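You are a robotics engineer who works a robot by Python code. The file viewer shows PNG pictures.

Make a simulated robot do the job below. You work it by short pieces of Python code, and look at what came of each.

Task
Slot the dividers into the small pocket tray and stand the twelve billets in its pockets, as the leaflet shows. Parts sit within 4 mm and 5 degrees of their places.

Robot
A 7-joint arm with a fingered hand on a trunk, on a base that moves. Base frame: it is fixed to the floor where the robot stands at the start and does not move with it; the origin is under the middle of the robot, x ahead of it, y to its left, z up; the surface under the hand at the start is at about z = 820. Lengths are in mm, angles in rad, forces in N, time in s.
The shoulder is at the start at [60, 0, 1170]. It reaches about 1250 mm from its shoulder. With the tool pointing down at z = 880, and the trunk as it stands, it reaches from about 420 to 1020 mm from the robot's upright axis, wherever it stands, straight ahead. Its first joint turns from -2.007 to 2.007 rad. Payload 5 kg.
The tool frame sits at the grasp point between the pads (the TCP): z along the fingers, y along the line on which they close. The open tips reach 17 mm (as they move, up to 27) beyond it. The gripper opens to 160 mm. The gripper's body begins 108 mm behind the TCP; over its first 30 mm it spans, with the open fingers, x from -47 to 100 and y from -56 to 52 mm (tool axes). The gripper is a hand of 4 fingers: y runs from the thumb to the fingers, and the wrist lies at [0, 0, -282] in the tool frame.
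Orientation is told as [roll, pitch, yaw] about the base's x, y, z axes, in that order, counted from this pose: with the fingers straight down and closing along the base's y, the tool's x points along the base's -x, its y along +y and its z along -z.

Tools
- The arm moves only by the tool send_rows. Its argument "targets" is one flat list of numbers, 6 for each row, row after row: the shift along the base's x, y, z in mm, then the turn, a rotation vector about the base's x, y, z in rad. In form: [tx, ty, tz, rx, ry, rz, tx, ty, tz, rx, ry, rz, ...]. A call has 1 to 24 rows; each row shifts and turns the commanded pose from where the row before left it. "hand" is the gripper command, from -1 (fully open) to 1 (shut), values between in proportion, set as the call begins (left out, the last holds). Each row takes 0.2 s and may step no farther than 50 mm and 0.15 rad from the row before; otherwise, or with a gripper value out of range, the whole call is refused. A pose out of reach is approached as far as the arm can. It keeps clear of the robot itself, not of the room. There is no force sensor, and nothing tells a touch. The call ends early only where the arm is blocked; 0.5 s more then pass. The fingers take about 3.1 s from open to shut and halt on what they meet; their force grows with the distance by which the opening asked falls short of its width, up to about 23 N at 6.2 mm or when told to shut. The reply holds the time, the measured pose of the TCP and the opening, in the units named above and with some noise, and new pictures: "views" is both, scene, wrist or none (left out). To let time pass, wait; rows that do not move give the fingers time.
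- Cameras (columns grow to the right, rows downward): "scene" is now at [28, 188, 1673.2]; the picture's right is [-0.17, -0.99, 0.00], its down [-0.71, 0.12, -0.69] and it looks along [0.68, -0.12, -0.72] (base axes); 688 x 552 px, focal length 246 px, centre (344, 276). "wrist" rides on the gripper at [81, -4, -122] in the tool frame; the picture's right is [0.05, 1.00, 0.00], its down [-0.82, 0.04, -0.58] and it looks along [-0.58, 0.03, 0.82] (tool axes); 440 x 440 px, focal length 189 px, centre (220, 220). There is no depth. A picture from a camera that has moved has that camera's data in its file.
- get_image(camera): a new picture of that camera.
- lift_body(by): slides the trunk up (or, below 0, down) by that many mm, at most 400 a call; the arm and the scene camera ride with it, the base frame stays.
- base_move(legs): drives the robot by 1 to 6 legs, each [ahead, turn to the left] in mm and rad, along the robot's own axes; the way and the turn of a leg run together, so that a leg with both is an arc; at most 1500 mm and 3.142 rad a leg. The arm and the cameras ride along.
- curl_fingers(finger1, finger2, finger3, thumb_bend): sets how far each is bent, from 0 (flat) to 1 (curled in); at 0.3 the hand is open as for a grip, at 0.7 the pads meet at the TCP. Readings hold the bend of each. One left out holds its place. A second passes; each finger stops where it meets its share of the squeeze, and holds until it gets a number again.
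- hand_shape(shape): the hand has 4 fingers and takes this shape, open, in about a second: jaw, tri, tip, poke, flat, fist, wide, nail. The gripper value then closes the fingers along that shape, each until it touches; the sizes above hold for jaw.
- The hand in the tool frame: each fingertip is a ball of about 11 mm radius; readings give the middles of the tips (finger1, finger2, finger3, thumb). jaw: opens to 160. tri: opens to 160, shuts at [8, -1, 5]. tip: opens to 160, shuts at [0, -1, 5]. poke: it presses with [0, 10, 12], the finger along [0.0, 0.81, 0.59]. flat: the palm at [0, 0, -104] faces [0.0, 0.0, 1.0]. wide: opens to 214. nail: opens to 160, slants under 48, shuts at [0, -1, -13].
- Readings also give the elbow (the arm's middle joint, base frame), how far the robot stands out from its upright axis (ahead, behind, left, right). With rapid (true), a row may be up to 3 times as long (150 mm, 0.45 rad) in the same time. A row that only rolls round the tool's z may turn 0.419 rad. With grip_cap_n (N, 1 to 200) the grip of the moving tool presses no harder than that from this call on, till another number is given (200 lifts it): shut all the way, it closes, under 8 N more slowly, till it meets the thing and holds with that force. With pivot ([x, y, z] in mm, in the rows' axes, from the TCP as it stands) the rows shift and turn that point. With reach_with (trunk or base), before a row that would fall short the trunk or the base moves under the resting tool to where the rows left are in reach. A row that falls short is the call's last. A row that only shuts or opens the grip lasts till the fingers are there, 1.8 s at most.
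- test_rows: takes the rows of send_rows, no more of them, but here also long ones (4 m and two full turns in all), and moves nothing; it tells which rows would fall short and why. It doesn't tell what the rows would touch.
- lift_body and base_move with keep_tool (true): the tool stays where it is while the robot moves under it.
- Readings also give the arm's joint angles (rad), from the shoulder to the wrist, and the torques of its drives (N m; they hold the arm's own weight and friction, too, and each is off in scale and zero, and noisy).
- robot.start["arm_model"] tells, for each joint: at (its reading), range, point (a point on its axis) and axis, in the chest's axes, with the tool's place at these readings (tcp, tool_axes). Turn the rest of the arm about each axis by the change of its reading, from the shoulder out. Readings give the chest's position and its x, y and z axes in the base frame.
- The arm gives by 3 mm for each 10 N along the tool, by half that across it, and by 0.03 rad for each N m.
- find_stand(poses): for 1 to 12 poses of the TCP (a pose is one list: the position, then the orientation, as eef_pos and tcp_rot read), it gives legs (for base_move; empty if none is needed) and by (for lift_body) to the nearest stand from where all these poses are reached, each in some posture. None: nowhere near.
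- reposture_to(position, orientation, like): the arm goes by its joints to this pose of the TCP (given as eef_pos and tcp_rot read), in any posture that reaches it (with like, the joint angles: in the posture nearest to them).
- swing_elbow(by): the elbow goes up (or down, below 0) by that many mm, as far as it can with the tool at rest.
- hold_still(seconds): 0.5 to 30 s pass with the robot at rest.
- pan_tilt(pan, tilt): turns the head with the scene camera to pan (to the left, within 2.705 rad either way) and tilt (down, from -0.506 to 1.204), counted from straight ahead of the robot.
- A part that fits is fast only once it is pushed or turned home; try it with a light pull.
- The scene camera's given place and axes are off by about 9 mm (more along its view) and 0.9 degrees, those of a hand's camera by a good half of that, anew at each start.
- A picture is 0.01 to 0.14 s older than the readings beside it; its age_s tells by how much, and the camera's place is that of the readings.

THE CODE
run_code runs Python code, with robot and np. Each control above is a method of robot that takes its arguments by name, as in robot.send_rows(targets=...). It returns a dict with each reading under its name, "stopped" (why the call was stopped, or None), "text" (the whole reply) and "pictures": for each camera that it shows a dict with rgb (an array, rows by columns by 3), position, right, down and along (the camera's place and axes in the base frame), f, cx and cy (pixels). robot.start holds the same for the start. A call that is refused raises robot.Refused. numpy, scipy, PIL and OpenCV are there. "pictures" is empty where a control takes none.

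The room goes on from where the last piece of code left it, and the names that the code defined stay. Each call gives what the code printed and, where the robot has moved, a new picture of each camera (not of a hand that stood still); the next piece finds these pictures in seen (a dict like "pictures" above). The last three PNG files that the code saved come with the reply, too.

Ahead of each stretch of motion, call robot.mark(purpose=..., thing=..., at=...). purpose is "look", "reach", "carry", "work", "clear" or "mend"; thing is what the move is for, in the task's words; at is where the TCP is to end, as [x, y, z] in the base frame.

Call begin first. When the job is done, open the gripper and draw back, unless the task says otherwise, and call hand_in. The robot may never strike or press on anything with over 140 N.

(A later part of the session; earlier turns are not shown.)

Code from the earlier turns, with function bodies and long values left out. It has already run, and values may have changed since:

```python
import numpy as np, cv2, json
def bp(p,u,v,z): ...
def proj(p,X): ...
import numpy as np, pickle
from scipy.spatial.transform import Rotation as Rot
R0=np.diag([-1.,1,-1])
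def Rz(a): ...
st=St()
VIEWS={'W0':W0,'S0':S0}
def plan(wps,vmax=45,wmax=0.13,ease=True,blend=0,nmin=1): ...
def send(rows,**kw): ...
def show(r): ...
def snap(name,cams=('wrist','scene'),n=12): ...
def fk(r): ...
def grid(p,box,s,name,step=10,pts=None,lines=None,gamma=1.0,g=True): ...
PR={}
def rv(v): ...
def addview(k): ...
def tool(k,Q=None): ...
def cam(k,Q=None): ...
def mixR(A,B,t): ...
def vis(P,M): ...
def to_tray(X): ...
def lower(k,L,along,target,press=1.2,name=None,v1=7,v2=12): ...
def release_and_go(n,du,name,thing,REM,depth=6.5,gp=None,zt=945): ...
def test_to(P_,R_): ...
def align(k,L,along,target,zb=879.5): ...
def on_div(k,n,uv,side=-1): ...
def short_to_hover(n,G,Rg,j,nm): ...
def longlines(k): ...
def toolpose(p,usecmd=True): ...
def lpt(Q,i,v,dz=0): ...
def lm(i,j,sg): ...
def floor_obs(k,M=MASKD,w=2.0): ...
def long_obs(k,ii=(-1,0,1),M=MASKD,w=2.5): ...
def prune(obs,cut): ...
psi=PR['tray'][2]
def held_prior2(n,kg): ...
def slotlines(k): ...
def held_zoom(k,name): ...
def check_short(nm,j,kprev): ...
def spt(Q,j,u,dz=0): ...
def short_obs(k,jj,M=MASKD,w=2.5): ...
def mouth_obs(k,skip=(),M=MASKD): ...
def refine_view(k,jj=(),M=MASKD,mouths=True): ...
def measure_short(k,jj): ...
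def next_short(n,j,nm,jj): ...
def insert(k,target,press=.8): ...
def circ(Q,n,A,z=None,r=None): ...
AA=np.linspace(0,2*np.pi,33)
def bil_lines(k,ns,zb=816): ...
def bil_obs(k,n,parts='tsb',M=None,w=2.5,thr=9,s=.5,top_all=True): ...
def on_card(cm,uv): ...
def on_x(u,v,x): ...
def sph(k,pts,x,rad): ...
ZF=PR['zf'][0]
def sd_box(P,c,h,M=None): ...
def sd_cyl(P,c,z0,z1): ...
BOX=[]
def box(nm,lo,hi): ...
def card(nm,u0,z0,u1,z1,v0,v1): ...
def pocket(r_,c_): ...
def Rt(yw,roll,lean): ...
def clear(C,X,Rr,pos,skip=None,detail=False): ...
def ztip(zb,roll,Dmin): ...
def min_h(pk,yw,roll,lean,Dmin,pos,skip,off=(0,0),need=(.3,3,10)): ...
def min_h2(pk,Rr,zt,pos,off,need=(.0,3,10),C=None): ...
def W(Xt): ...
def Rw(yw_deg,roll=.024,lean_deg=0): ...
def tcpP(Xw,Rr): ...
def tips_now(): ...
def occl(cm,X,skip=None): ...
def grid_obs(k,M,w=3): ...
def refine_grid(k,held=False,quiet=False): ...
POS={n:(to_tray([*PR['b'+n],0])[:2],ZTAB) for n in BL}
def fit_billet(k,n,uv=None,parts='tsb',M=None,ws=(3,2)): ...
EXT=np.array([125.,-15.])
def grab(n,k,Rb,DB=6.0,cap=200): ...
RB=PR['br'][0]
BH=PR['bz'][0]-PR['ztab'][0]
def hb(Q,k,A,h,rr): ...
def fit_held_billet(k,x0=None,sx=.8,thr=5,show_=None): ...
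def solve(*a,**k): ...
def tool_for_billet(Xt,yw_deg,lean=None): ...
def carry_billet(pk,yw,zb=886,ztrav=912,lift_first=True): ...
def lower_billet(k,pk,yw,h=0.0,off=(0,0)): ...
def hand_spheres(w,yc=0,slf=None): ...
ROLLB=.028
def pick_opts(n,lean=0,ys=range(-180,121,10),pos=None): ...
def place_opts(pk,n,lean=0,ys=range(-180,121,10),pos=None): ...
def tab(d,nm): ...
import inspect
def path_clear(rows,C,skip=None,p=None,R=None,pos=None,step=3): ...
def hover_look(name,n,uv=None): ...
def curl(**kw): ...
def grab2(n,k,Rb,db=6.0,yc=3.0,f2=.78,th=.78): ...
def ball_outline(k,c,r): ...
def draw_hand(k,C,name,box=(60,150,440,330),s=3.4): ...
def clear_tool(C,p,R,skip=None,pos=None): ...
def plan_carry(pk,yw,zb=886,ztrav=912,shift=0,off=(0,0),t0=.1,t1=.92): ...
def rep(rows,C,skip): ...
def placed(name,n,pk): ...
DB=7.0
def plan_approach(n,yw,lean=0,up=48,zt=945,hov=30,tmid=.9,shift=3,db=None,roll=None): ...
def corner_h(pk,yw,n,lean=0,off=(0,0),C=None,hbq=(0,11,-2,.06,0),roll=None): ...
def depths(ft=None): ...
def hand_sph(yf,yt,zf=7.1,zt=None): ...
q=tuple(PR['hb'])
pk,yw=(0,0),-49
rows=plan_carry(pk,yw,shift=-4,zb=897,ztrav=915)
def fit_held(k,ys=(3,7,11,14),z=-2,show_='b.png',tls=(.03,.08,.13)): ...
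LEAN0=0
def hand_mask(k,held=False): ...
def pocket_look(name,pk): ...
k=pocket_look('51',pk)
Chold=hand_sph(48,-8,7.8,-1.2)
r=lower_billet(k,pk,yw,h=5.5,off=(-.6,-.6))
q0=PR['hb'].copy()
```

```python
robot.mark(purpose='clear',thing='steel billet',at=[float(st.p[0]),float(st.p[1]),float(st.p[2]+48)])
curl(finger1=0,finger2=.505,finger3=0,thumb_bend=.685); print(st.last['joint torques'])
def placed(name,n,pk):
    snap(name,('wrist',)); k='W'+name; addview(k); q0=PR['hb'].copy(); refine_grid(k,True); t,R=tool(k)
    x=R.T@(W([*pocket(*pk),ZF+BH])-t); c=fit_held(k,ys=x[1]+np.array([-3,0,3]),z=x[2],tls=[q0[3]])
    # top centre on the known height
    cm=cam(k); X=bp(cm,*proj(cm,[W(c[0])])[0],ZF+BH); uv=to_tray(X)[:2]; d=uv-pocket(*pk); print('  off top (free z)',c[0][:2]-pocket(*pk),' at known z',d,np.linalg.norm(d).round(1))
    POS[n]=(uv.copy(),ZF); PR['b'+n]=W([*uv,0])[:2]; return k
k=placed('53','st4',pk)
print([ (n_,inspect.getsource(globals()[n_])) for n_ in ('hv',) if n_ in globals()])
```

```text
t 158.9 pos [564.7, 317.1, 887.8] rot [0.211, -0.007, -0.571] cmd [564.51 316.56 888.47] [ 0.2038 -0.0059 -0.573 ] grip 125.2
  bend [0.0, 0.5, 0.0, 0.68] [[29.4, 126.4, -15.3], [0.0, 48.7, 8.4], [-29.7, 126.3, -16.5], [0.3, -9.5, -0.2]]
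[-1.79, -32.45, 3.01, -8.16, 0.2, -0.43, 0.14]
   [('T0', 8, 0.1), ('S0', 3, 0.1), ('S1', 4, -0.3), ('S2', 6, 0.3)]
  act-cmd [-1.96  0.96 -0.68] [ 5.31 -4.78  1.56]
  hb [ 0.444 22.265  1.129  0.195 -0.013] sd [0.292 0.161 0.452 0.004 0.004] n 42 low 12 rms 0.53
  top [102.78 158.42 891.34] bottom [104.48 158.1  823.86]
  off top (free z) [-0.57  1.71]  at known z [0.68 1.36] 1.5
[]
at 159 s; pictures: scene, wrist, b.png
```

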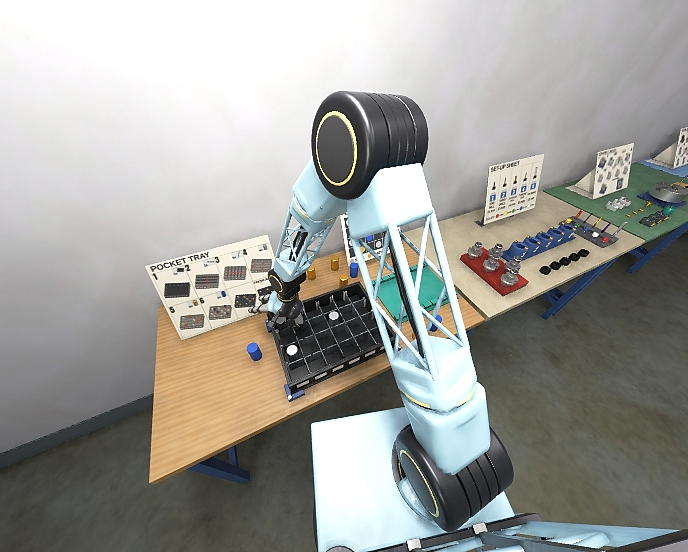

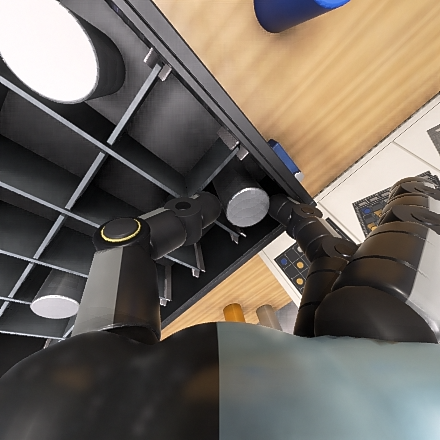

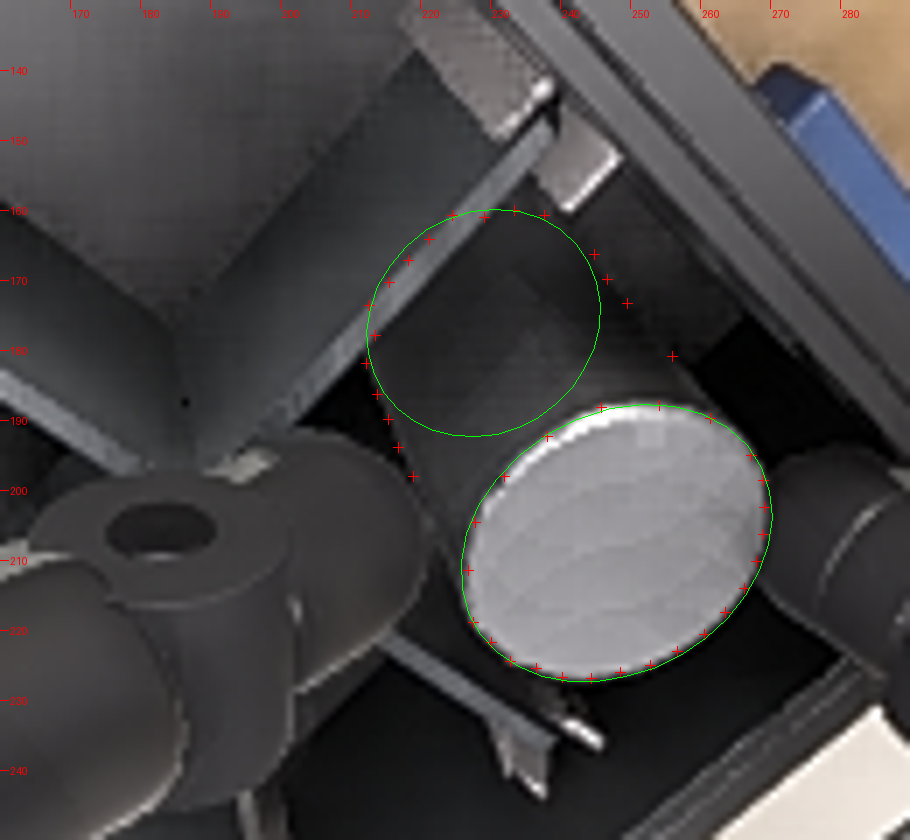

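```python
for b in BOX[-4:]: print(b[0],b[1],b[2])
Cop=hand_sph(36,-39); YC=3.5
def grasp_pose(n,yw,lean=0,db=None,roll=None,yc=None):
    Rb=Rw(yw,ROLLB if roll is None else roll,lean); return tcpP(np.r_[PR['b'+n],PR['bz'][0]-(db or DB)],Rb)-Rb.as_matrix()@R0@[0,YC if yc is None else yc,0],Rb
for ln in(0,-4,-8,-12):
    for y_ in(-15,-10,-5,0,5,10):
        G,Rb=grasp_pose('st1',y_,ln); print(ln,y_,clear_tool(Cop,G,Rb,'st1'),clear_tool(Cop,G+[0,0,40],Rb,'st1')[1:])
```

```text
wall [ 536.    0. 1500.] [  64. 2000. 1500.]
plan [ 331.43 -361.5   988.76] [135.23 151.5    3.  ]
leaflet [291.65 350.   956.09] [155.68 250.     3.  ]
planleg [ 345.  -360.   859.5] [ 55.  120.   40.5]
0 -15 [(33.7, 'br1'), (3.1, 'wall'), (15.1, 'wall')] [(3.1, 'wall'), (15.1, 'wall')]
0 -10 [(37.6, 'br1'), (12.8, 'wall'), (14.2, 'wall')] [(12.8, 'wall'), (14.2, 'wall')]
0 -5 [(41.4, 'br1'), (22.9, 'wall'), (13.2, 'wall')] [(22.9, 'wall'), (13.2, 'wall')]
0 0 [(45.1, 'br1'), (29.3, 'wall'), (12.3, 'wall')] [(29.3, 'wall'), (12.3, 'wall')]
0 5 [(48.7, 'br1'), (32.3, 'wall'), (11.3, 'wall')] [(32.3, 'wall'), (11.3, 'wall')]
0 10 [(48.5, 'wall'), (35.5, 'wall'), (10.3, 'wall')] [(35.5, 'wall'), (10.3, 'wall')]
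-4 -15 [(33.0, 'br1'), (4.7, 'wall'), (27.1, 'wall')] [(4.7, 'wall'), (27.1, 'wall')]
-4 -10 [(37.0, 'br1'), (14.5, 'wall'), (28.5, 'wall')] [(14.5, 'wall'), (28.5, 'wall')]
-4 -5 [(40.9, 'br1'), (24.6, 'wall'), (30.1, 'wall')] [(24.6, 'wall'), (30.1, 'wall')]
-4 0 [(44.9, 'br1'), (35.1, 'wall'), (30.1, 'wall')] [(35.1, 'wall'), (30.1, 'wall')]
-4 5 [(48.7, 'br1'), (40.5, 'wall'), (28.4, 'wall')] [(40.5, 'wall'), (28.4, 'wall')]
-4 10 [(52.3, 'br1'), (43.6, 'wall'), (25.4, 'wall')] [(38.1, 'leaflet'), (25.4, 'wall')]
-8 -15 [(32.0, 'br1'), (6.5, 'wall'), (36.3, 'wall')] [(6.5, 'wall'), (36.3, 'wall')]
-8 -10 [(36.1, 'br1'), (16.3, 'wall'), (37.9, 'wall')] [(16.3, 'wall'), (37.9, 'wall')]
-8 -5 [(40.2, 'br1'), (26.5, 'wall'), (39.5, 'wall')] [(26.5, 'wall'), (39.5, 'wall')]
-8 0 [(44.2, 'br1'), (36.9, 'wall'), (41.0, 'wall')] [(36.9, 'wall'), (41.0, 'wall')]
-8 5 [(48.1, 'br1'), (46.9, 'wall'), (37.8, 'wall')] [(41.2, 'leaflet'), (37.8, 'wall')]
-8 10 [(51.9, 'br1'), (51.8, 'wall'), (34.6, 'wall')] [(37.2, 'leaflet'), (34.6, 'wall')]
-12 -15 [(30.8, 'br1'), (8.5, 'wall'), (45.5, 'wall')] [(8.5, 'wall'), (45.5, 'wall')]
-12 -10 [(35.0, 'br1'), (18.3, 'wall'), (47.3, 'wall')] [(18.3, 'wall'), (47.3, 'wall')]
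-12 -5 [(39.1, 'br1'), (28.5, 'wall'), (49.0, 'wall')] [(28.5, 'wall'), (49.0, 'wall')]
-12 0 [(43.2, 'br1'), (38.9, 'wall'), (50.4, 'wall')] [(38.9, 'wall'), (50.4, 'wall')]
-12 5 [(47.2, 'br1'), (49.6, 'wall'), (47.1, 'wall')] [(39.9, 'leaflet'), (47.1, 'wall')]
-12 10 [(51.1, 'br1'), (52.9, 'leaflet'), (43.9, 'wall')] [(36.5, 'leaflet'), (43.9, 'wall')]
at 159 s; pictures: none, as the robot has not moved
```

```python
def via(u,v,z,R,vm=45): return (tcpP(W([u,v,z]),R),R,vm)
def from_pose(p,R,fn):
    sp,sR=st.p,st.R; st.p,st.R=np.array(p,float),R
    try: return fn()
    finally: st.p,st.R=sp,sR
lift=np.zeros((4,6)); lift[:,2]=[3,7,11,11]
G,Rb=grasp_pose('st1',0,-7); p1=st.p+lift[:,:3].sum(0); Rc=st.R
wps=[via(108,140,944,mixR(Rc,Rb,.1),30),via(160,-10,944,mixR(Rc,Rb,.85)),via(215,-58,942,Rb),via(372,-58,938,Rb),(G+[0,0,42],Rb,25),(G+[0,0,30],Rb,14)]
rows=from_pose(p1,Rc,lambda:plan(wps,blend=1,wmax=.14))
for q,o in zip(rows,path_clear(rows,Cop,None,p1,Rc)): print(np.round(q,2),o)
print(robot.test_rows(targets=[float(x) for x in np.vstack([lift,rows]).ravel()][:144])['text'])
```

```text
[10.52 -1.05 13.41 -0.01 -0.01  0.05] [(24.5, 'st4'), (71.0, 'leaflet'), (82.5, 'rim'), array([575., 316., 934.])]
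[ 15.69 -10.39  11.35  -0.02  -0.01   0.09] [(35.5, 'rim'), (70.5, 'leaflet'), (93.9, 'rim'), array([591., 305., 945.])]
[ 19.07 -22.48   4.13  -0.03  -0.01   0.12] [(42.7, 'rim'), (69.7, 'leaflet'), (100.5, 'rim'), array([610., 283., 949.])]
[ 19.6  -27.43   0.01  -0.03  -0.01   0.13] [(39.6, 'rim'), (69.5, 'leaflet'), (94.7, 'rim'), array([629., 255., 949.])]
[ 19.6  -27.43   0.01  -0.03  -0.01   0.13] [(36.7, 'rim'), (69.9, 'leaflet'), (91.8, 'rim'), array([649., 228., 949.])]
[ 22.93 -26.04  -0.18  -0.03  -0.01   0.13] [(36.7, 'rim'), (66.7, 'rim'), (91.3, 'rim'), array([672., 202., 949.])]
[ 31.49 -22.46  -0.69  -0.02  -0.01   0.1 ] [(38.9, 'rim'), (57.1, 'leaflet'), (92.2, 'rim'), array([703., 179., 949.])]
[ 39.23 -11.65  -1.09  -0.01  -0.01   0.06] [(53.4, 'rim'), (39.7, 'leaflet'), (98.1, 'rim'), array([743., 168., 947.])]
[42.29  4.76 -1.16 -0.   -0.    0.02] [(60.1, 'br1'), (23.4, 'leaflet'), (101.2, 'br3'), array([785., 172., 946.])]
[42.86 12.56 -1.14  0.   -0.    0.  ] [(42.4, 'br1'), (22.6, 'leaflet'), (83.4, 'plan'), array([828., 185., 945.])]
[38.37 13.8  -1.97  0.    0.    0.  ] [(40.8, 'br1'), (21.1, 'leaflet'), (79.8, 'plan'), array([866., 199., 943.])]
[24.66 17.58 -4.51  0.    0.    0.  ] [(35.7, 'st1'), (25.5, 'leaflet'), (62.6, 'wall'), array([891., 216., 939.])]
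[10.15 19.37 -7.63  0.    0.    0.  ] [(27.8, 'st1'), (38.9, 'leaflet'), (47.5, 'wall'), array([901., 236., 931.])]
[ 3.38 12.93 -8.79  0.    0.    0.  ] [(20.8, 'st1'), (38.4, 'wall'), (40.6, 'wall'), array([904., 249., 922.])]
[ 0.95  3.62 -7.74  0.    0.    0.  ] [(15.1, 'st1'), (36.4, 'wall'), (38.6, 'wall'), array([905., 252., 914.])]
every row is in reach
fingertips at the last pose, as now bent (base frame): [[838.0, 364.0, 930.0], [892.0, 300.0, 907.0], [896.0, 380.0, 937.0], [908.0, 240.0, 915.0]]
at 159 s; pictures: scene, wrist
```

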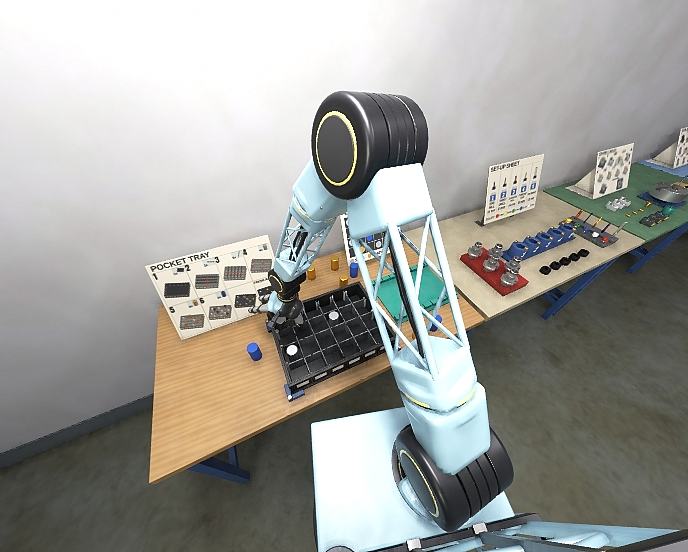

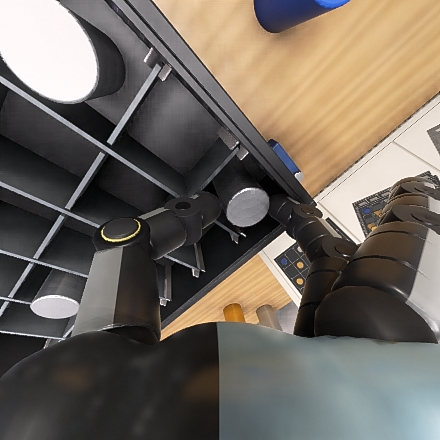

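```python
r=send(lift); show(r); print(r['bend'],r['fingertips'])
Rc=st.R
wps=[via(108,140,944,mixR(Rc,Rb,.1),30),via(160,-15,944,mixR(Rc,Rb,.85)),via(212,-67,942,Rb),via(378,-67,938,Rb),(G+[0,0,42],Rb,25),(G+[0,0,30],Rb,14)]
rows=plan(wps,blend=1,wmax=.14); rep(rows,Cop,None)
robot.mark(purpose='reach',thing='steel billet',at=[float(x) for x in G])
r=send(rows,hand=.375); show(r); print(r['shape'],r['bend'],r['fingertips'])
k=hover_look('54','st1')
```

```text
t 160.5 pos [564.5, 317.1, 920.1] rot [0.211, -0.007, -0.573] cmd [564.51 316.56 920.47] [ 0.2038 -0.0059 -0.573 ] grip 131.5
[0.0, 0.5, 0.0, 0.68] [[29.4, 126.4, -15.3], [-0.1, 50.7, 7.5], [-29.7, 126.3, -16.5], [0.6, -16.1, 4.2]]
16 rows; min [(15.1, 'st1'), (30.9, 'leaflet'), (38.6, 'wall')] at [15, 9, 15] end [905. 252. 914.]
t 164.2 pos [903.1, 252.3, 914.2] rot [0.03, -0.124, 0.289] cmd [905.3  252.23 914.48] [ 0.028  -0.1222  0.285 ] grip 50.4
tip [0.01, 0.58, 0.01, 0.57] [[29.4, 124.8, -14.2], [-0.2, 36.4, 6.2], [-29.7, 124.9, -15.2], [0.0, -36.1, 4.3]]
st1 [905.17 256.57] n 32 rms 0.46
  moved [0.27 0.65] tray [398.13 -11.17] act-cmd [-0.81 -0.03 -0.23]
at 164 s; pictures: scene, wrist, a.png
```

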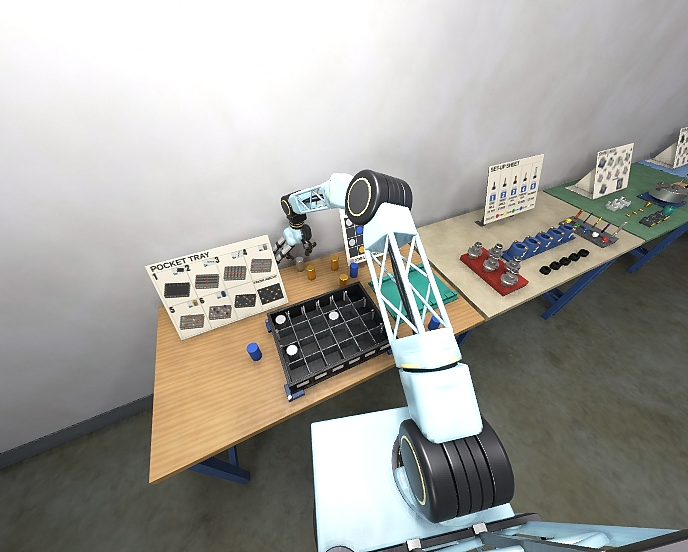

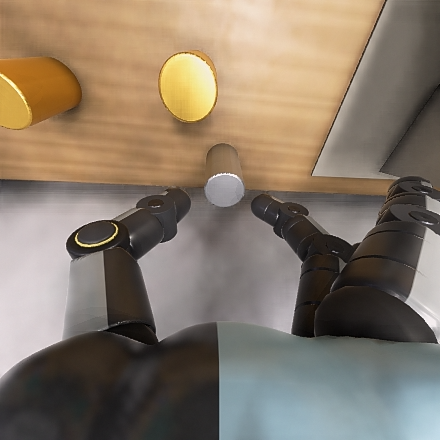

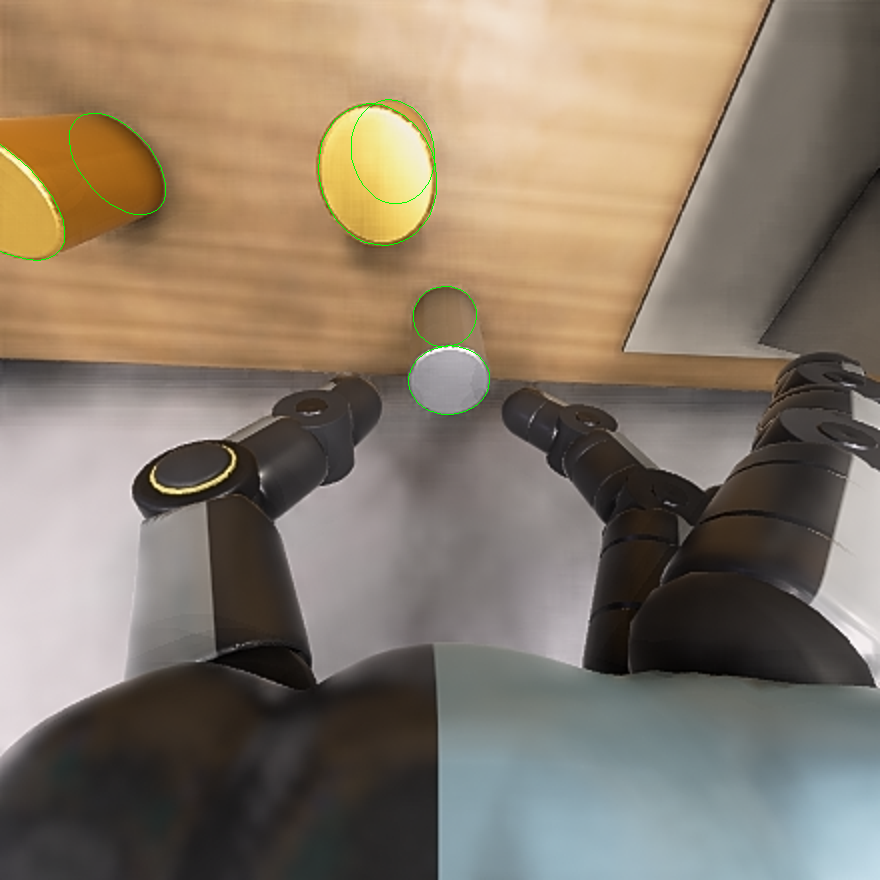

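```python
cm=cam(k)
for uv in[(312,175),(385,2),(380,171),(439,85)]: print(uv,to_tray(bp(cm,*uv,821)))
G,Rb=grasp_pose('st1',0,-7,yc=5.5)
print([to_tray(G+Rb.as_matrix()@R0@np.array(f)) for f in st.last['fingertips']])
```

```text
(312, 175) [412.06 103.57 821.  ]
(385, 2) [267.66 101.27 821.  ]
(380, 171) [402.1  187.65 821.  ]
(439, 85) [313.44 186.4  821.  ]
[array([366.14, 107.54, 898.4 ]), array([398.31,  19.74, 879.31]), array([424.68, 107.61, 906.59]), array([398.13, -52.78, 879.15])]
at 164 s; pictures: none, as the robot has not moved
```

```python
def grab3(n,k,Rb,db=7.0,y0=2.0,y1=5.5):
    t,R=tool(k); off=(VIEWS[k]['cmd'][0]-t)*[.7,.7,.5]; ey=Rb.as_matrix()@R0@[0,1,0]; ey[2]=0
    Gc=tcpP(np.r_[PR['b'+n],PR['bz'][0]-db],Rb)+off; Gb=Gc-y1*ey; Ga=Gc-y0*ey
    P=[st.p,Ga+[0,0,21],Ga+[0,0,10],(Ga+Gb)/2+[0,0,2.5],Gb]
    r=send([np.r_[P[i+1]-P[i],0,0,0] for i in range(4)]); show(r)
    curl(finger1=0,finger2=.78,finger3=0,thumb_bend=.78); return Gb
Gb=grab3('st1',k,Rb)
LEAN0=np.radians(-7)
snap('55',('wrist',)); addview('W55')
t,R=tool('W55'); print('vertical in tool',R.T@[0,0,-1], 'expected top',R.T@(np.r_[PR['bst1'],PR['bz'][0]]-t))
LEAN0=float((R.T@[0,0,-1])[0])
c=fit_held('W55',ys=(5,8,11,14)); print(depths())
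```

```text
t 165.5 pos [904.5, 250.5, 883.3] rot [0.03, -0.124, 0.289] cmd [906.71 250.98 884.69] [ 0.028  -0.1222  0.285 ] grip 50.4
t 166.6 pos [905.5, 249.8, 884.5] rot [0.03, -0.124, 0.289] cmd [906.71 250.98 884.69] [ 0.028  -0.1222  0.285 ] grip 135.8
  bend [0.0, 0.58, 0.01, 0.65] [[29.6, 125.8, -15.6], [0.6, 34.5, 7.4], [-30.2, 123.7, -14.1], [0.2, -19.8, 2.8]]
vertical in tool [ 0.12 -0.03  0.99] expected top [-0.61  6.42 -1.57]
  hb [ 0.197  8.978 -3.349  0.07   0.119] sd [0.281 0.134 0.418 0.004 0.004] n 44 low 12 rms 0.39
  top [397.09  -8.67 887.9 ] bottom [397.44 -11.43 820.46]
([8.9, 8.1], [26.2, 28.3])
at 167 s; pictures: scene, wrist, b.png
```

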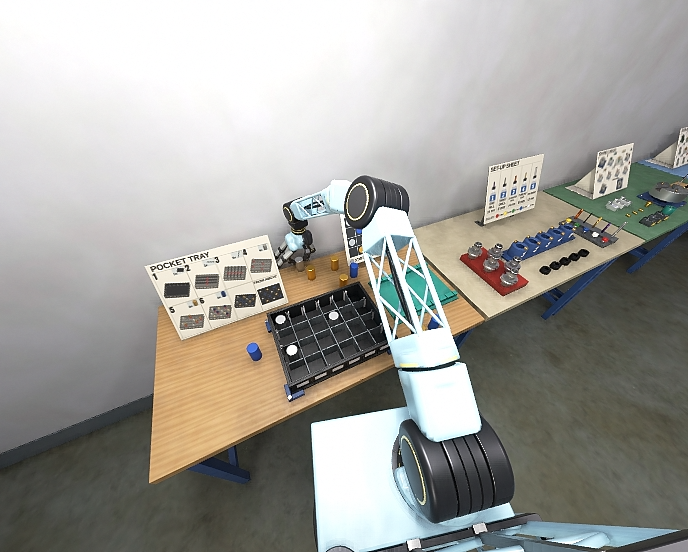

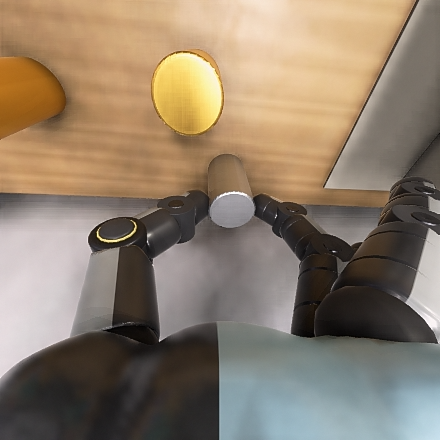

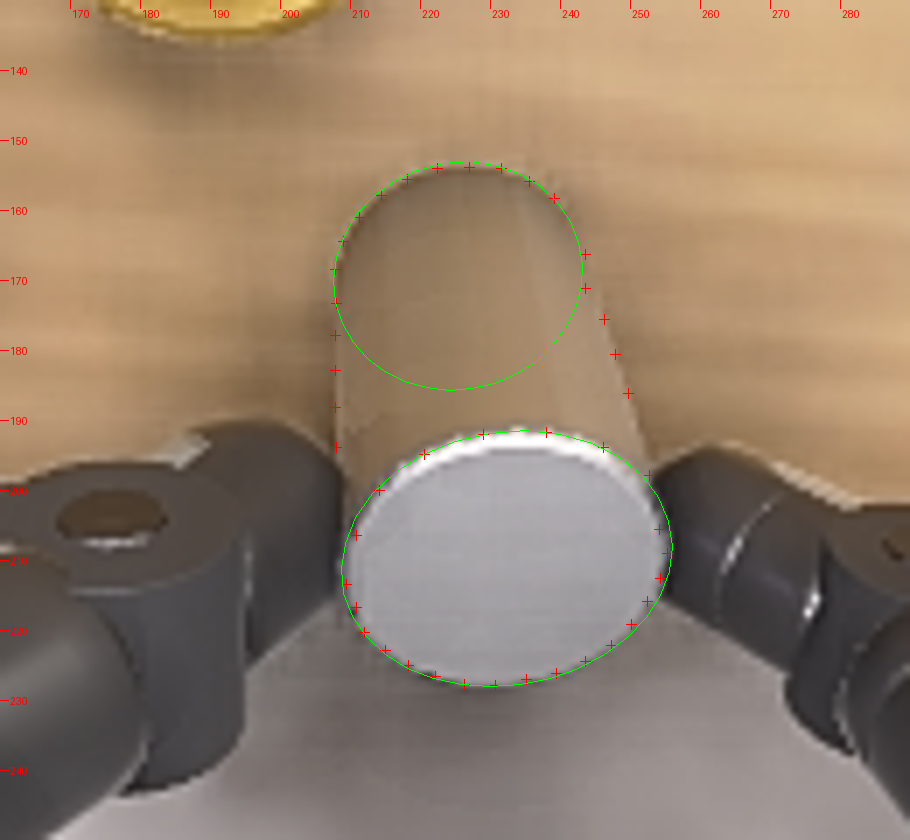

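```python
Chold=hand_sph(35,-20)
pk,yw=(3,3),0
def billet_sph():
    q=PR['hb']; ax=rv([q[3],q[4],0])@[0,0,1]; M=rv([q[3],q[4],0])
    return np.array([[*(q[:3]+ax*h+M@[np.cos(a)*(RB-2),np.sin(a)*(RB-2),0]),2,0] for h in(BH-2,BH/2) for a in np.linspace(0,2*np.pi,12,endpoint=False)])
def bvia(u,v,zb,yw,vm=38): return (*tool_for_billet([u,v,zb],yw),vm)
def rep2(rows,n):
    rep(rows,Chold,n); o=path_clear(rows,billet_sph(),n); print('  billet',[x[0] for x in o if x[0][0]<25])
PR['hb'][3]=.06
u0,v0=POS['st1'][0]; pu,pv=pocket(*pk)
wps=[bvia(u0,v0,835,0,14),bvia(u0-3,v0-22,880,0,26),bvia(u0-16,-66,908,0,30),bvia(215,-66,912,0,40),bvia(pu+25,pv-3,912,0,40),bvia(pu,pv,902,0,22),bvia(pu,pv,888,0,14)]
rows=plan(wps,blend=1,wmax=.12); rep2(rows,'st1')
print(robot.test_rows(targets=[float(x) for x in np.vstack([rows[:23],np.r_[rows[23:].sum(0)+[0,0,-64,0,0,0]]]).ravel()])['text'])
for h in(3,4,5): print(h,clear_tool(Chold,*tool_for_billet([*pocket(*pk),ZF+h],yw),'st1'))
```

```text
20 rows; min [(44.0, 'br1'), (35.2, 'wall'), (37.3, 'wall')] at [0, 0, 0] end [433.  88. 952.]
Traceback (most recent call last):
  File "code99", line 12, in <module>
    rows=plan(wps,blend=1,wmax=.12); rep2(rows,'st1')
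                                     ~~~~^^^^^^^^^^^^
  File "code99", line 8, in rep2
    rep(rows,Chold,n); o=path_clear(rows,billet_sph(),n); print('  billet',[x[0] for x in o if x[0][0]<25])
                         ~~~~~~~~~~^^^^^^^^^^^^^^^^^^^^^
  File "code74", line 7, in path_clear
    w.append(clear(C,to_tray(p+R.as_matrix()@R0@CPT),Z*R,pos or POS,skip,True))
             ~~~~~^^^^^^^^^^^^^^^^^^^^^^^^^^^^^^^^^^^^^^^^^^^^^^^^^^^^^^^^^^^^
  File "code55", line 48, in clear
    d=D[:,C[:,4]==g].min(1); out.append((round(float(d.min()),1),nms[int(d.argmin())]) if detail else d.min())
ValueError: zero-size array to reduction operation minimum which has no identity
at 167 s; pictures: none, as the robot has not moved
```

```python
def rep2(rows,n):
    rep(rows,Chold,n); B=billet_sph(); B[0,4]=1; B[1,4]=2; o=path_clear(rows,B,n); print('  billet',[min(x[:3]) for x in o if min(x[:3])[0]<25])
rep2(rows,'st1')
print(robot.test_rows(targets=[float(x) for x in np.vstack([rows[:23],np.r_[rows[23:].sum(0)+[0,0,-64,0,0,0]]]).ravel()])['text'])
for h in(3,4,5): print(h,clear_tool(Chold,*tool_for_billet([*pocket(*pk),ZF+h],yw),'st1'))
print(np.round(rows,1))
```

```text
20 rows; min [(44.0, 'br1'), (35.2, 'wall'), (37.3, 'wall')] at [0, 0, 0] end [433.  88. 952.]
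  billet [(20.8, 'br1'), (22.6, 'br1'), (23.9, 'br1'), (19.7, 'rim'), (19.7, 'rim'), (24.1, 'rim'), (22.3, 'st2'), (22.3, 'st2'), (24.2, 'st2'), (18.7, 'rim'), (15.7, 'rim')]
would fall short: row 20, 21 (row 20: joint 4 at its end (1 is at the shoulder); short by 7.0 mm and 0.0 rad; the last pose is in reach with the trunk moved by -100.0 mm; with reach_with the robot looks for a place from which the rows are in reach)
fingertips at the last pose, as now bent (base frame): [[366.0, 198.0, 907.0], [423.0, 122.0, 882.0], [424.0, 213.0, 912.0], [438.0, 69.0, 883.0]]
3 [(-1.1, 'div'), (4.8, 'rim'), (39.8, 'rim')]
4 [(-0.1, 'div'), (5.7, 'rim'), (40.6, 'rim')]
5 [(0.9, 'div'), (6.7, 'rim'), (41.5, 'rim')]
[[  0.9  -2.5   9.2   0.    0.    0. ]
 [  1.4  -6.1  15.8   0.    0.    0. ]
 [  1.2 -11.   20.6   0.    0.    0. ]
 [ -0.1 -16.3  20.3   0.    0.    0. ]
 [ -9.  -18.3  14.9   0.    0.    0. ]
 [-25.7 -14.5   6.3   0.    0.    0. ]
 [-35.6 -11.2   1.5   0.    0.    0. ]
 [-36.8 -10.8   0.9   0.    0.    0. ]
 [-37.  -10.3   0.8   0.    0.    0. ]
 [-37.3  -8.8   0.5   0.    0.    0. ]
 [-37.7  -7.3   0.1   0.    0.    0. ]
 [-37.8  -6.8   0.    0.    0.    0. ]
 [-37.8  -6.8   0.    0.    0.    0. ]
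 [-37.8  -6.8   0.    0.    0.    0. ]
 [-37.8  -6.8   0.    0.    0.    0. ]
 [-37.8  -6.8   0.    0.    0.    0. ]
 [-34.   -6.   -1.6   0.    0.    0. ]
 [-23.   -4.   -5.9   0.    0.    0. ]
 [-10.1  -1.7  -8.7   0.    0.    0. ]
 [ -2.2  -0.4  -7.8   0.    0.    0. ]]
at 167 s; pictures: scene, wrist
```

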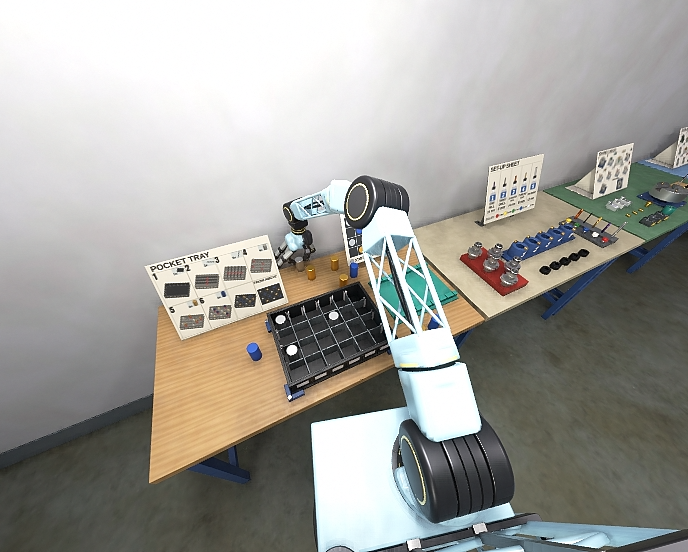

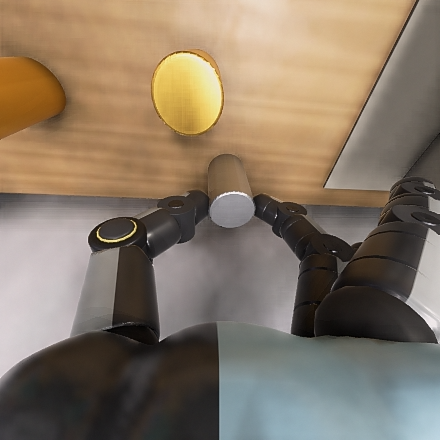

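```python
TILT=0.0
def tool_for_billet(Xt,yw_deg,tilt=None):
    """tool pose that holds the billet (upright, or tipped by tilt about the hand's pinch axis) with its bottom middle at tray point Xt"""
    q=PR['hb']; M=rv([q[3],q[4],0]); tl=TILT if tilt is None else tilt; Rt_=Rz(psi+np.radians(yw_deg))@rv([0,tl,0])@R0@M.T
    return W(Xt)-Rt_@(q[:3]+M@[0,0,BH]),Rot.from_matrix(Rt_@R0)
for tl in(2,3,4):
    T=np.radians(tl)
    wps=[bvia(u0,v0,835,0,14),bvia(u0-3,v0-22,880,0,26),bvia(u0-16,-66,908,0,30),bvia(215,-66,912,0,40)]+[(*tool_for_billet([pu+du,pv+dv,z],0,T),vm) for du,dv,z,vm in((25,-3,912,40),(0,0,902,22),(0,0,888,14))]
    rows=plan(wps,blend=1,wmax=.12)
    print(tl,robot.test_rows(targets=[float(x) for x in np.vstack([rows,[0,0,-30,0,0,0],[0,0,-34,0,0,0]]).ravel()])['text'].split('\n')[0])
    print([clear_tool(Chold,*tool_for_billet([*pocket(*pk),ZF+4],y_,T),'st1')[:2] for y_ in(-12,0,12)])
```

```text
2 every row is in reach
[[(-0.2, 'div'), (24.3, 'rim')], [(-0.2, 'div'), (7.5, 'rim')], [(-0.0, 'div'), (7.4, 'rim')]]
3 every row is in reach
[[(-0.3, 'div'), (25.8, 'rim')], [(-0.3, 'div'), (8.5, 'rim')], [(-0.0, 'div'), (7.5, 'rim')]]
4 every row is in reach
[[(-0.4, 'div'), (27.2, 'rim')], [(-0.3, 'div'), (9.5, 'rim')], [(-0.1, 'div'), (7.7, 'rim')]]
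at 167 s; pictures: scene, wrist
```

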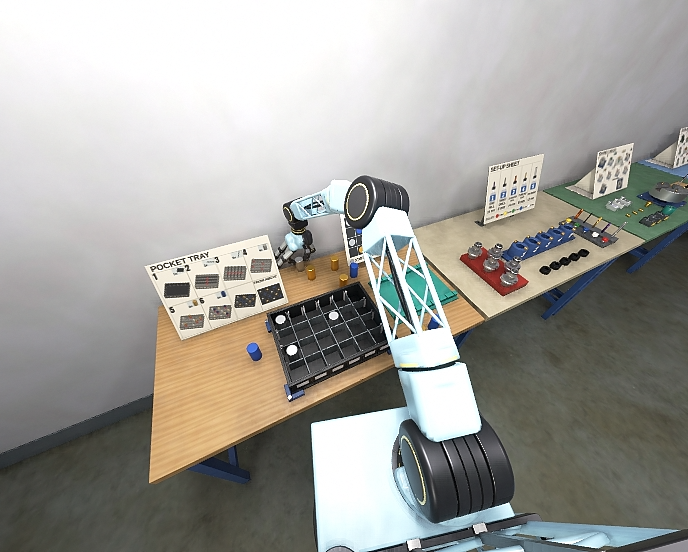

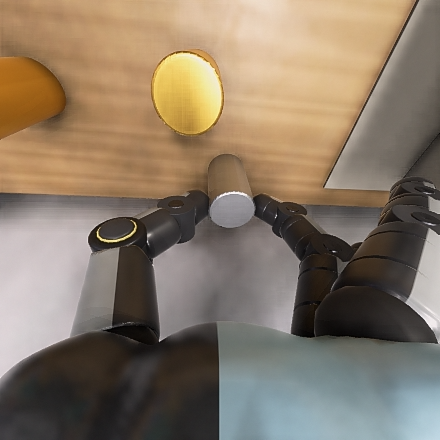

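```python
yw=-10; T=np.radians(2.7)
wps=[bvia(u0,v0,835,0,14),bvia(u0-3,v0-22,880,0,26),bvia(u0-16,-66,908,0,30),bvia(215,-66,912,0,40)]+[(*tool_for_billet([pu+du,pv+dv,z],yw,T),vm) for du,dv,z,vm in((25,-3,912,40),(0,0,902,22),(0,0,888,14))]
rows=plan(wps,blend=1,wmax=.12); rep2(rows,'st1')
robot.mark(purpose='carry',thing='steel billet',at=[float(x) for x in tool_for_billet([pu,pv,ZF+4],yw,T)[0]])
r=send(rows); show(r); print(r['bend'],r['fingertips'],r['joint angles'])
TILT=T
k=pocket_look('56',pk)
```

```text
20 rows; min [(44.0, 'br1'), (35.2, 'wall'), (37.3, 'wall')] at [0, 0, 0] end [434.  88. 952.]
  billet [(20.8, 'br1'), (22.5, 'br1'), (23.9, 'br1'), (19.8, 'rim'), (19.5, 'rim'), (23.7, 'rim'), (22.0, 'st2'), (21.7, 'st2'), (23.4, 'st2'), (19.2, 'rim'), (16.1, 'rim')]
t 171.3 pos [433.3, 85.5, 952.6] rot [0.063, -0.075, 0.103] cmd [434.16  87.92 951.57] [ 0.0601 -0.0717  0.1069] grip 135.4
[0.0, 0.57, 0.0, 0.65] [[29.6, 125.8, -15.6], [0.6, 34.5, 7.4], [-30.1, 127.1, -15.8], [0.2, -19.8, 2.8]] [0.346, 0.264, 0.572, 2.548, -0.298, 0.3, -1.192]
   [('T-1', 12, -0.0), ('T0', 4, 0.9), ('T1', 6, 0.2), ('S-2', 7, 0.0), ('S-1', 8, 0.0), ('S0', 8, -0.0), ('S1', 4, -0.2), ('S2', 8, 0.2)]
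  act-cmd [-1.44 -2.27  0.02] [ 1.48 -2.56 -0.33]
  hb [ 0.427  9.381 -3.19   0.061  0.12 ] sd [0.285 0.134 0.423 0.004 0.005] n 41 low 9 rms 0.36
  top [-102.39  -33.23  955.31] bottom [-105.39  -32.67  887.87]
  pocket [-103.35  -31.34] depths ([9.0, 7.7], [25.7, 28.8])
at 171 s; pictures: scene, wrist, b.png, a.png
```

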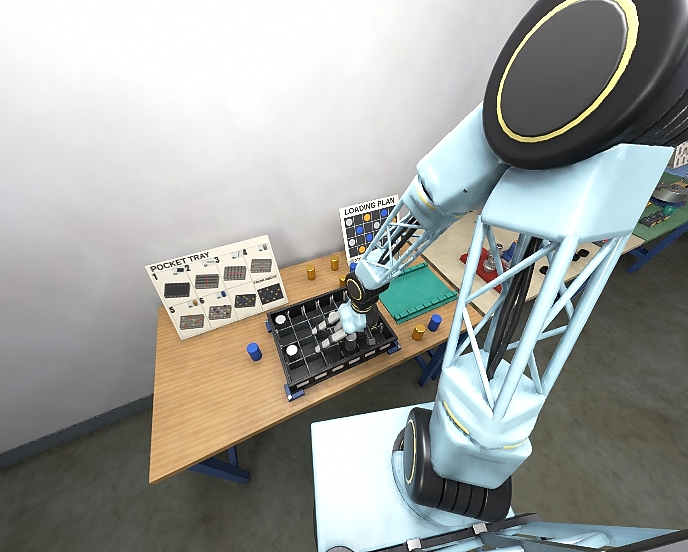

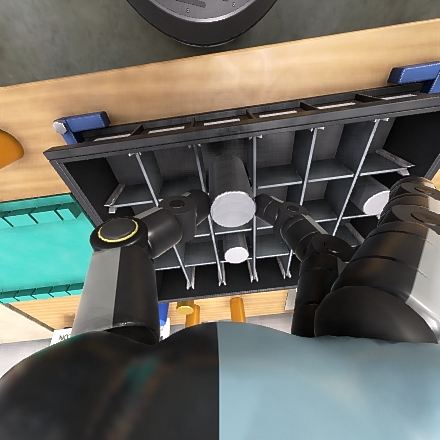

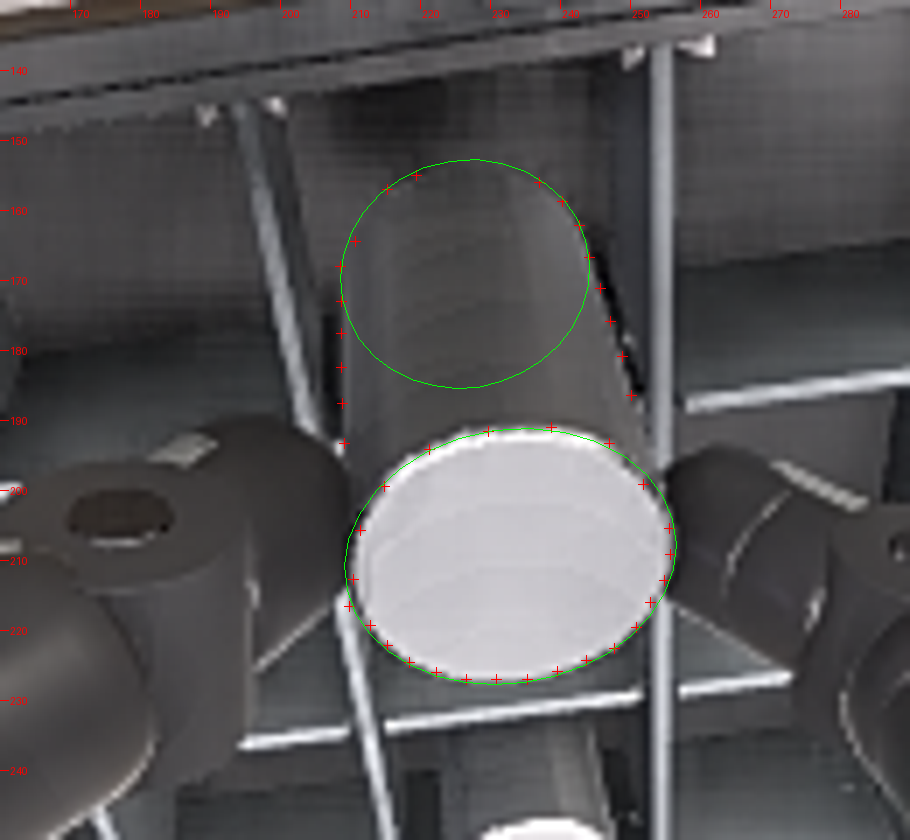

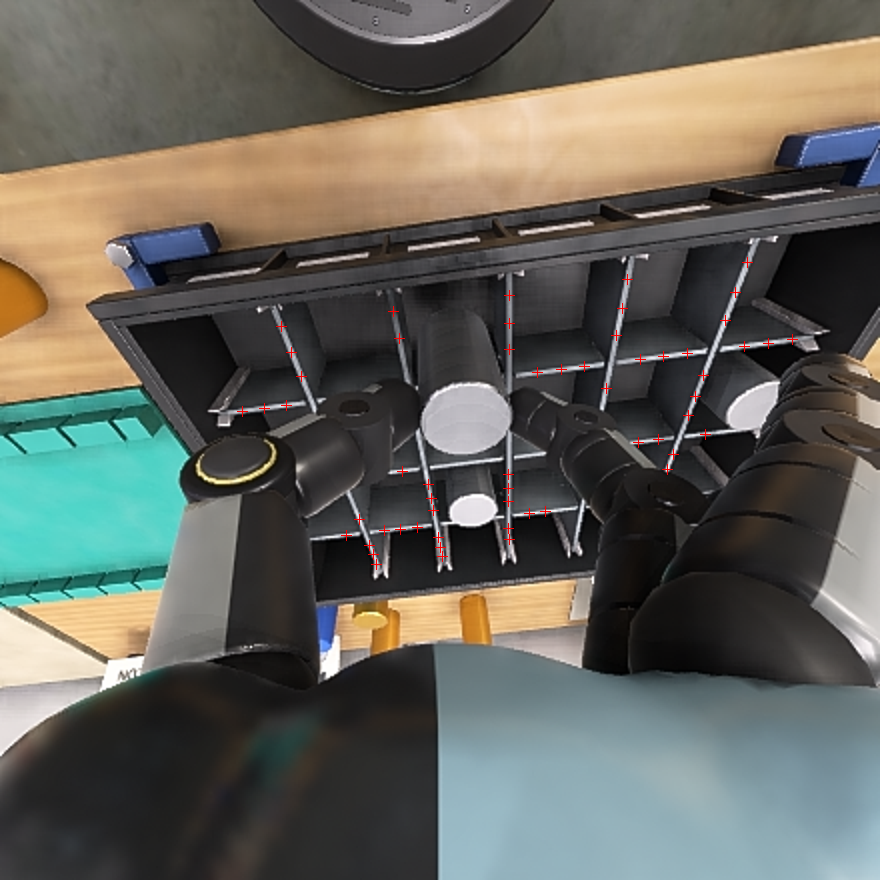

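```python
def low_look(name,pk):
    snap(name,('wrist',)); k='W'+name; addview(k); refine_grid(k,True); c=to_tray(hb(PR,k,[0,0],np.array([0,BH]),0)); print('  by old in-hand pose: bottom off',c[1][:2]-pocket(*pk),'h',round(c[1][2]-ZF,1),'top off',c[0][:2]-pocket(*pk))
    grid(VIEWS[k],(160,130,290,250),7,'b.png',lines=[proj(cam(k),hb(PR,k,AA,h,RB)) for h in(0,BH)],gamma=.8); return k,c
r=lower_billet(k,pk,yw,h=3.8)
k,c=low_look('57',pk)
```

```text
corr [  1.7    1.89 -61.84] [-0.61  1.82  0.32]
t 172.8 pos [435.2, 88.4, 892.1] rot [0.059, -0.073, 0.105] cmd [435.86  89.81 889.73] [ 0.0597 -0.0698  0.1072] grip 134.5
[[29.6, 125.8, -15.6], [-0.5, 35.6, 7.2], [-30.1, 127.1, -15.8], [0.4, -19.6, 3.3]] [-1.78, -23.99, 2.18, -5.15, -0.03, -0.82, 0.11]
   [('T-1', 3, -0.3), ('T0', 7, 0.5), ('T1', 4, -0.3), ('S-2', 7, 0.2), ('S-1', 9, -0.1), ('S0', 9, 0.0), ('S1', 4, -0.2), ('S2', 2, 0.7)]
  act-cmd [-1.   -1.87  2.43] [ 1.09 -2.15 -1.52]
  by old in-hand pose: bottom off [0.52 0.25] h 6.2 top off [ 3.68 -0.29]
at 173 s; pictures: scene, wrist, b.png
```

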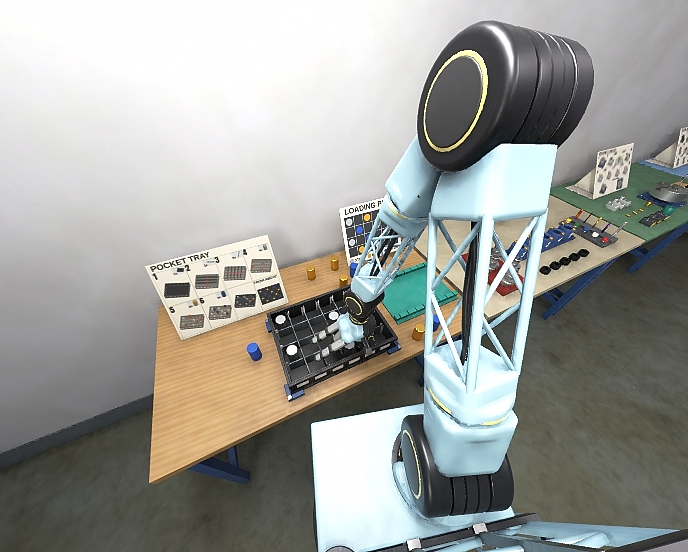

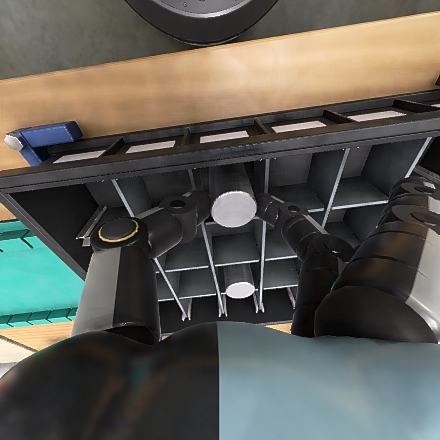

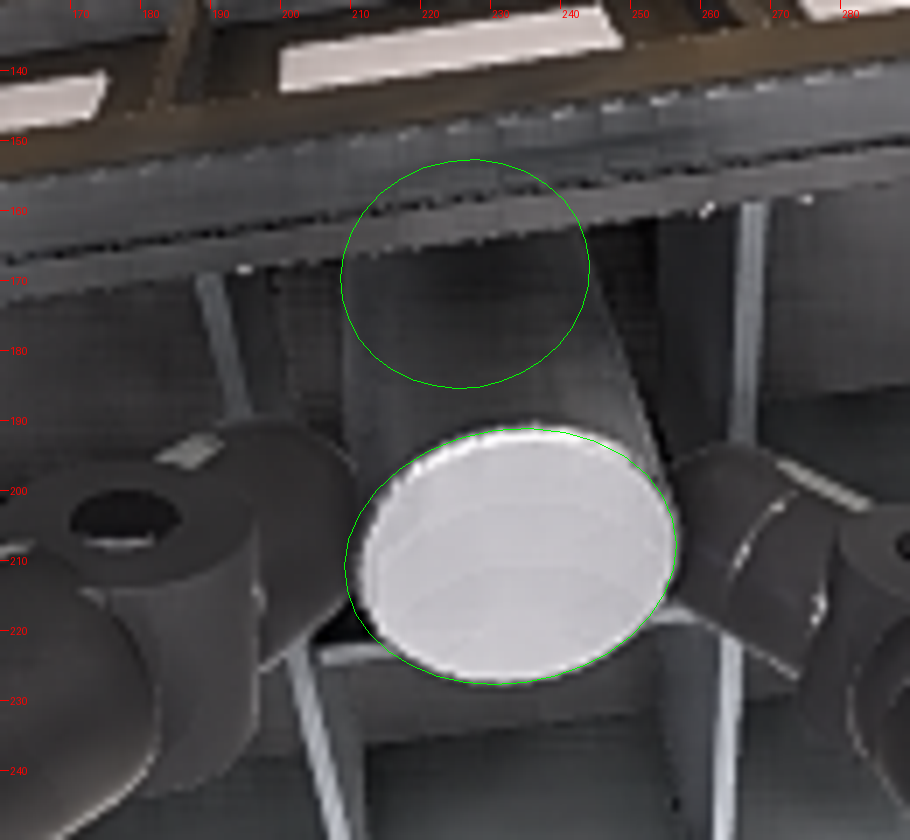

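```python
d=Rz(psi)@[-1.0,0,-2.2]
r=send([np.r_[d,0,0,0]]); show(r); print(r['joint torques'])
robot.mark(purpose='clear',thing='steel billet',at=[float(st.p[0]),float(st.p[1]),float(st.p[2]+48)])
curl(finger1=0,finger2=.545,finger3=0,thumb_bend=.625); print(st.last['joint torques'])
PR['hb'][4]=.075; LEAN0=.075
k=placed('58','st1',pk); TILT=0; LEAN0=0
```

```text
t 173.5 pos [435.3, 88.3, 892.5] rot [0.056, -0.076, 0.103] cmd [434.9   89.53 887.53] [ 0.0597 -0.0698  0.1072] grip 133.7
[-2.37, -20.79, 1.54, -1.82, 0.15, -0.28, 0.21]
t 174.9 pos [433.7, 89.9, 888.4] rot [0.063, -0.069, 0.106] cmd [434.9   89.53 887.53] [ 0.0597 -0.0698  0.1072] grip 145.6
  bend [0.0, 0.54, 0.0, 0.61] [[29.6, 125.8, -15.6], [0.1, 42.3, 6.8], [-30.1, 127.1, -15.8], [0.5, -30.8, 4.2]]
[-1.15, -23.74, 1.64, -3.22, 0.3, 0.04, 0.32]
   [('T0', 7, 0.5), ('T1', 5, -0.0), ('S-2', 5, 0.0), ('S-1', 9, -0.6), ('S0', 9, 0.9), ('S1', 3, -0.7)]
  act-cmd [-1.69 -1.06 -0.44] [ 2.34  1.2  -0.54]
  hb [ 0.882  8.512 -2.392  0.058  0.042] sd [0.285 0.126 0.428 0.004 0.004] n 42 low 10 rms 0.51
  top [-101.64  -31.4   889.94] bottom [-99.77 -31.46 822.47]
  off top (free z) [ 1.72 -0.06]  at known z [ 1.87 -0.05] 1.9
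at 175 s; pictures: scene, wrist, b.png
```

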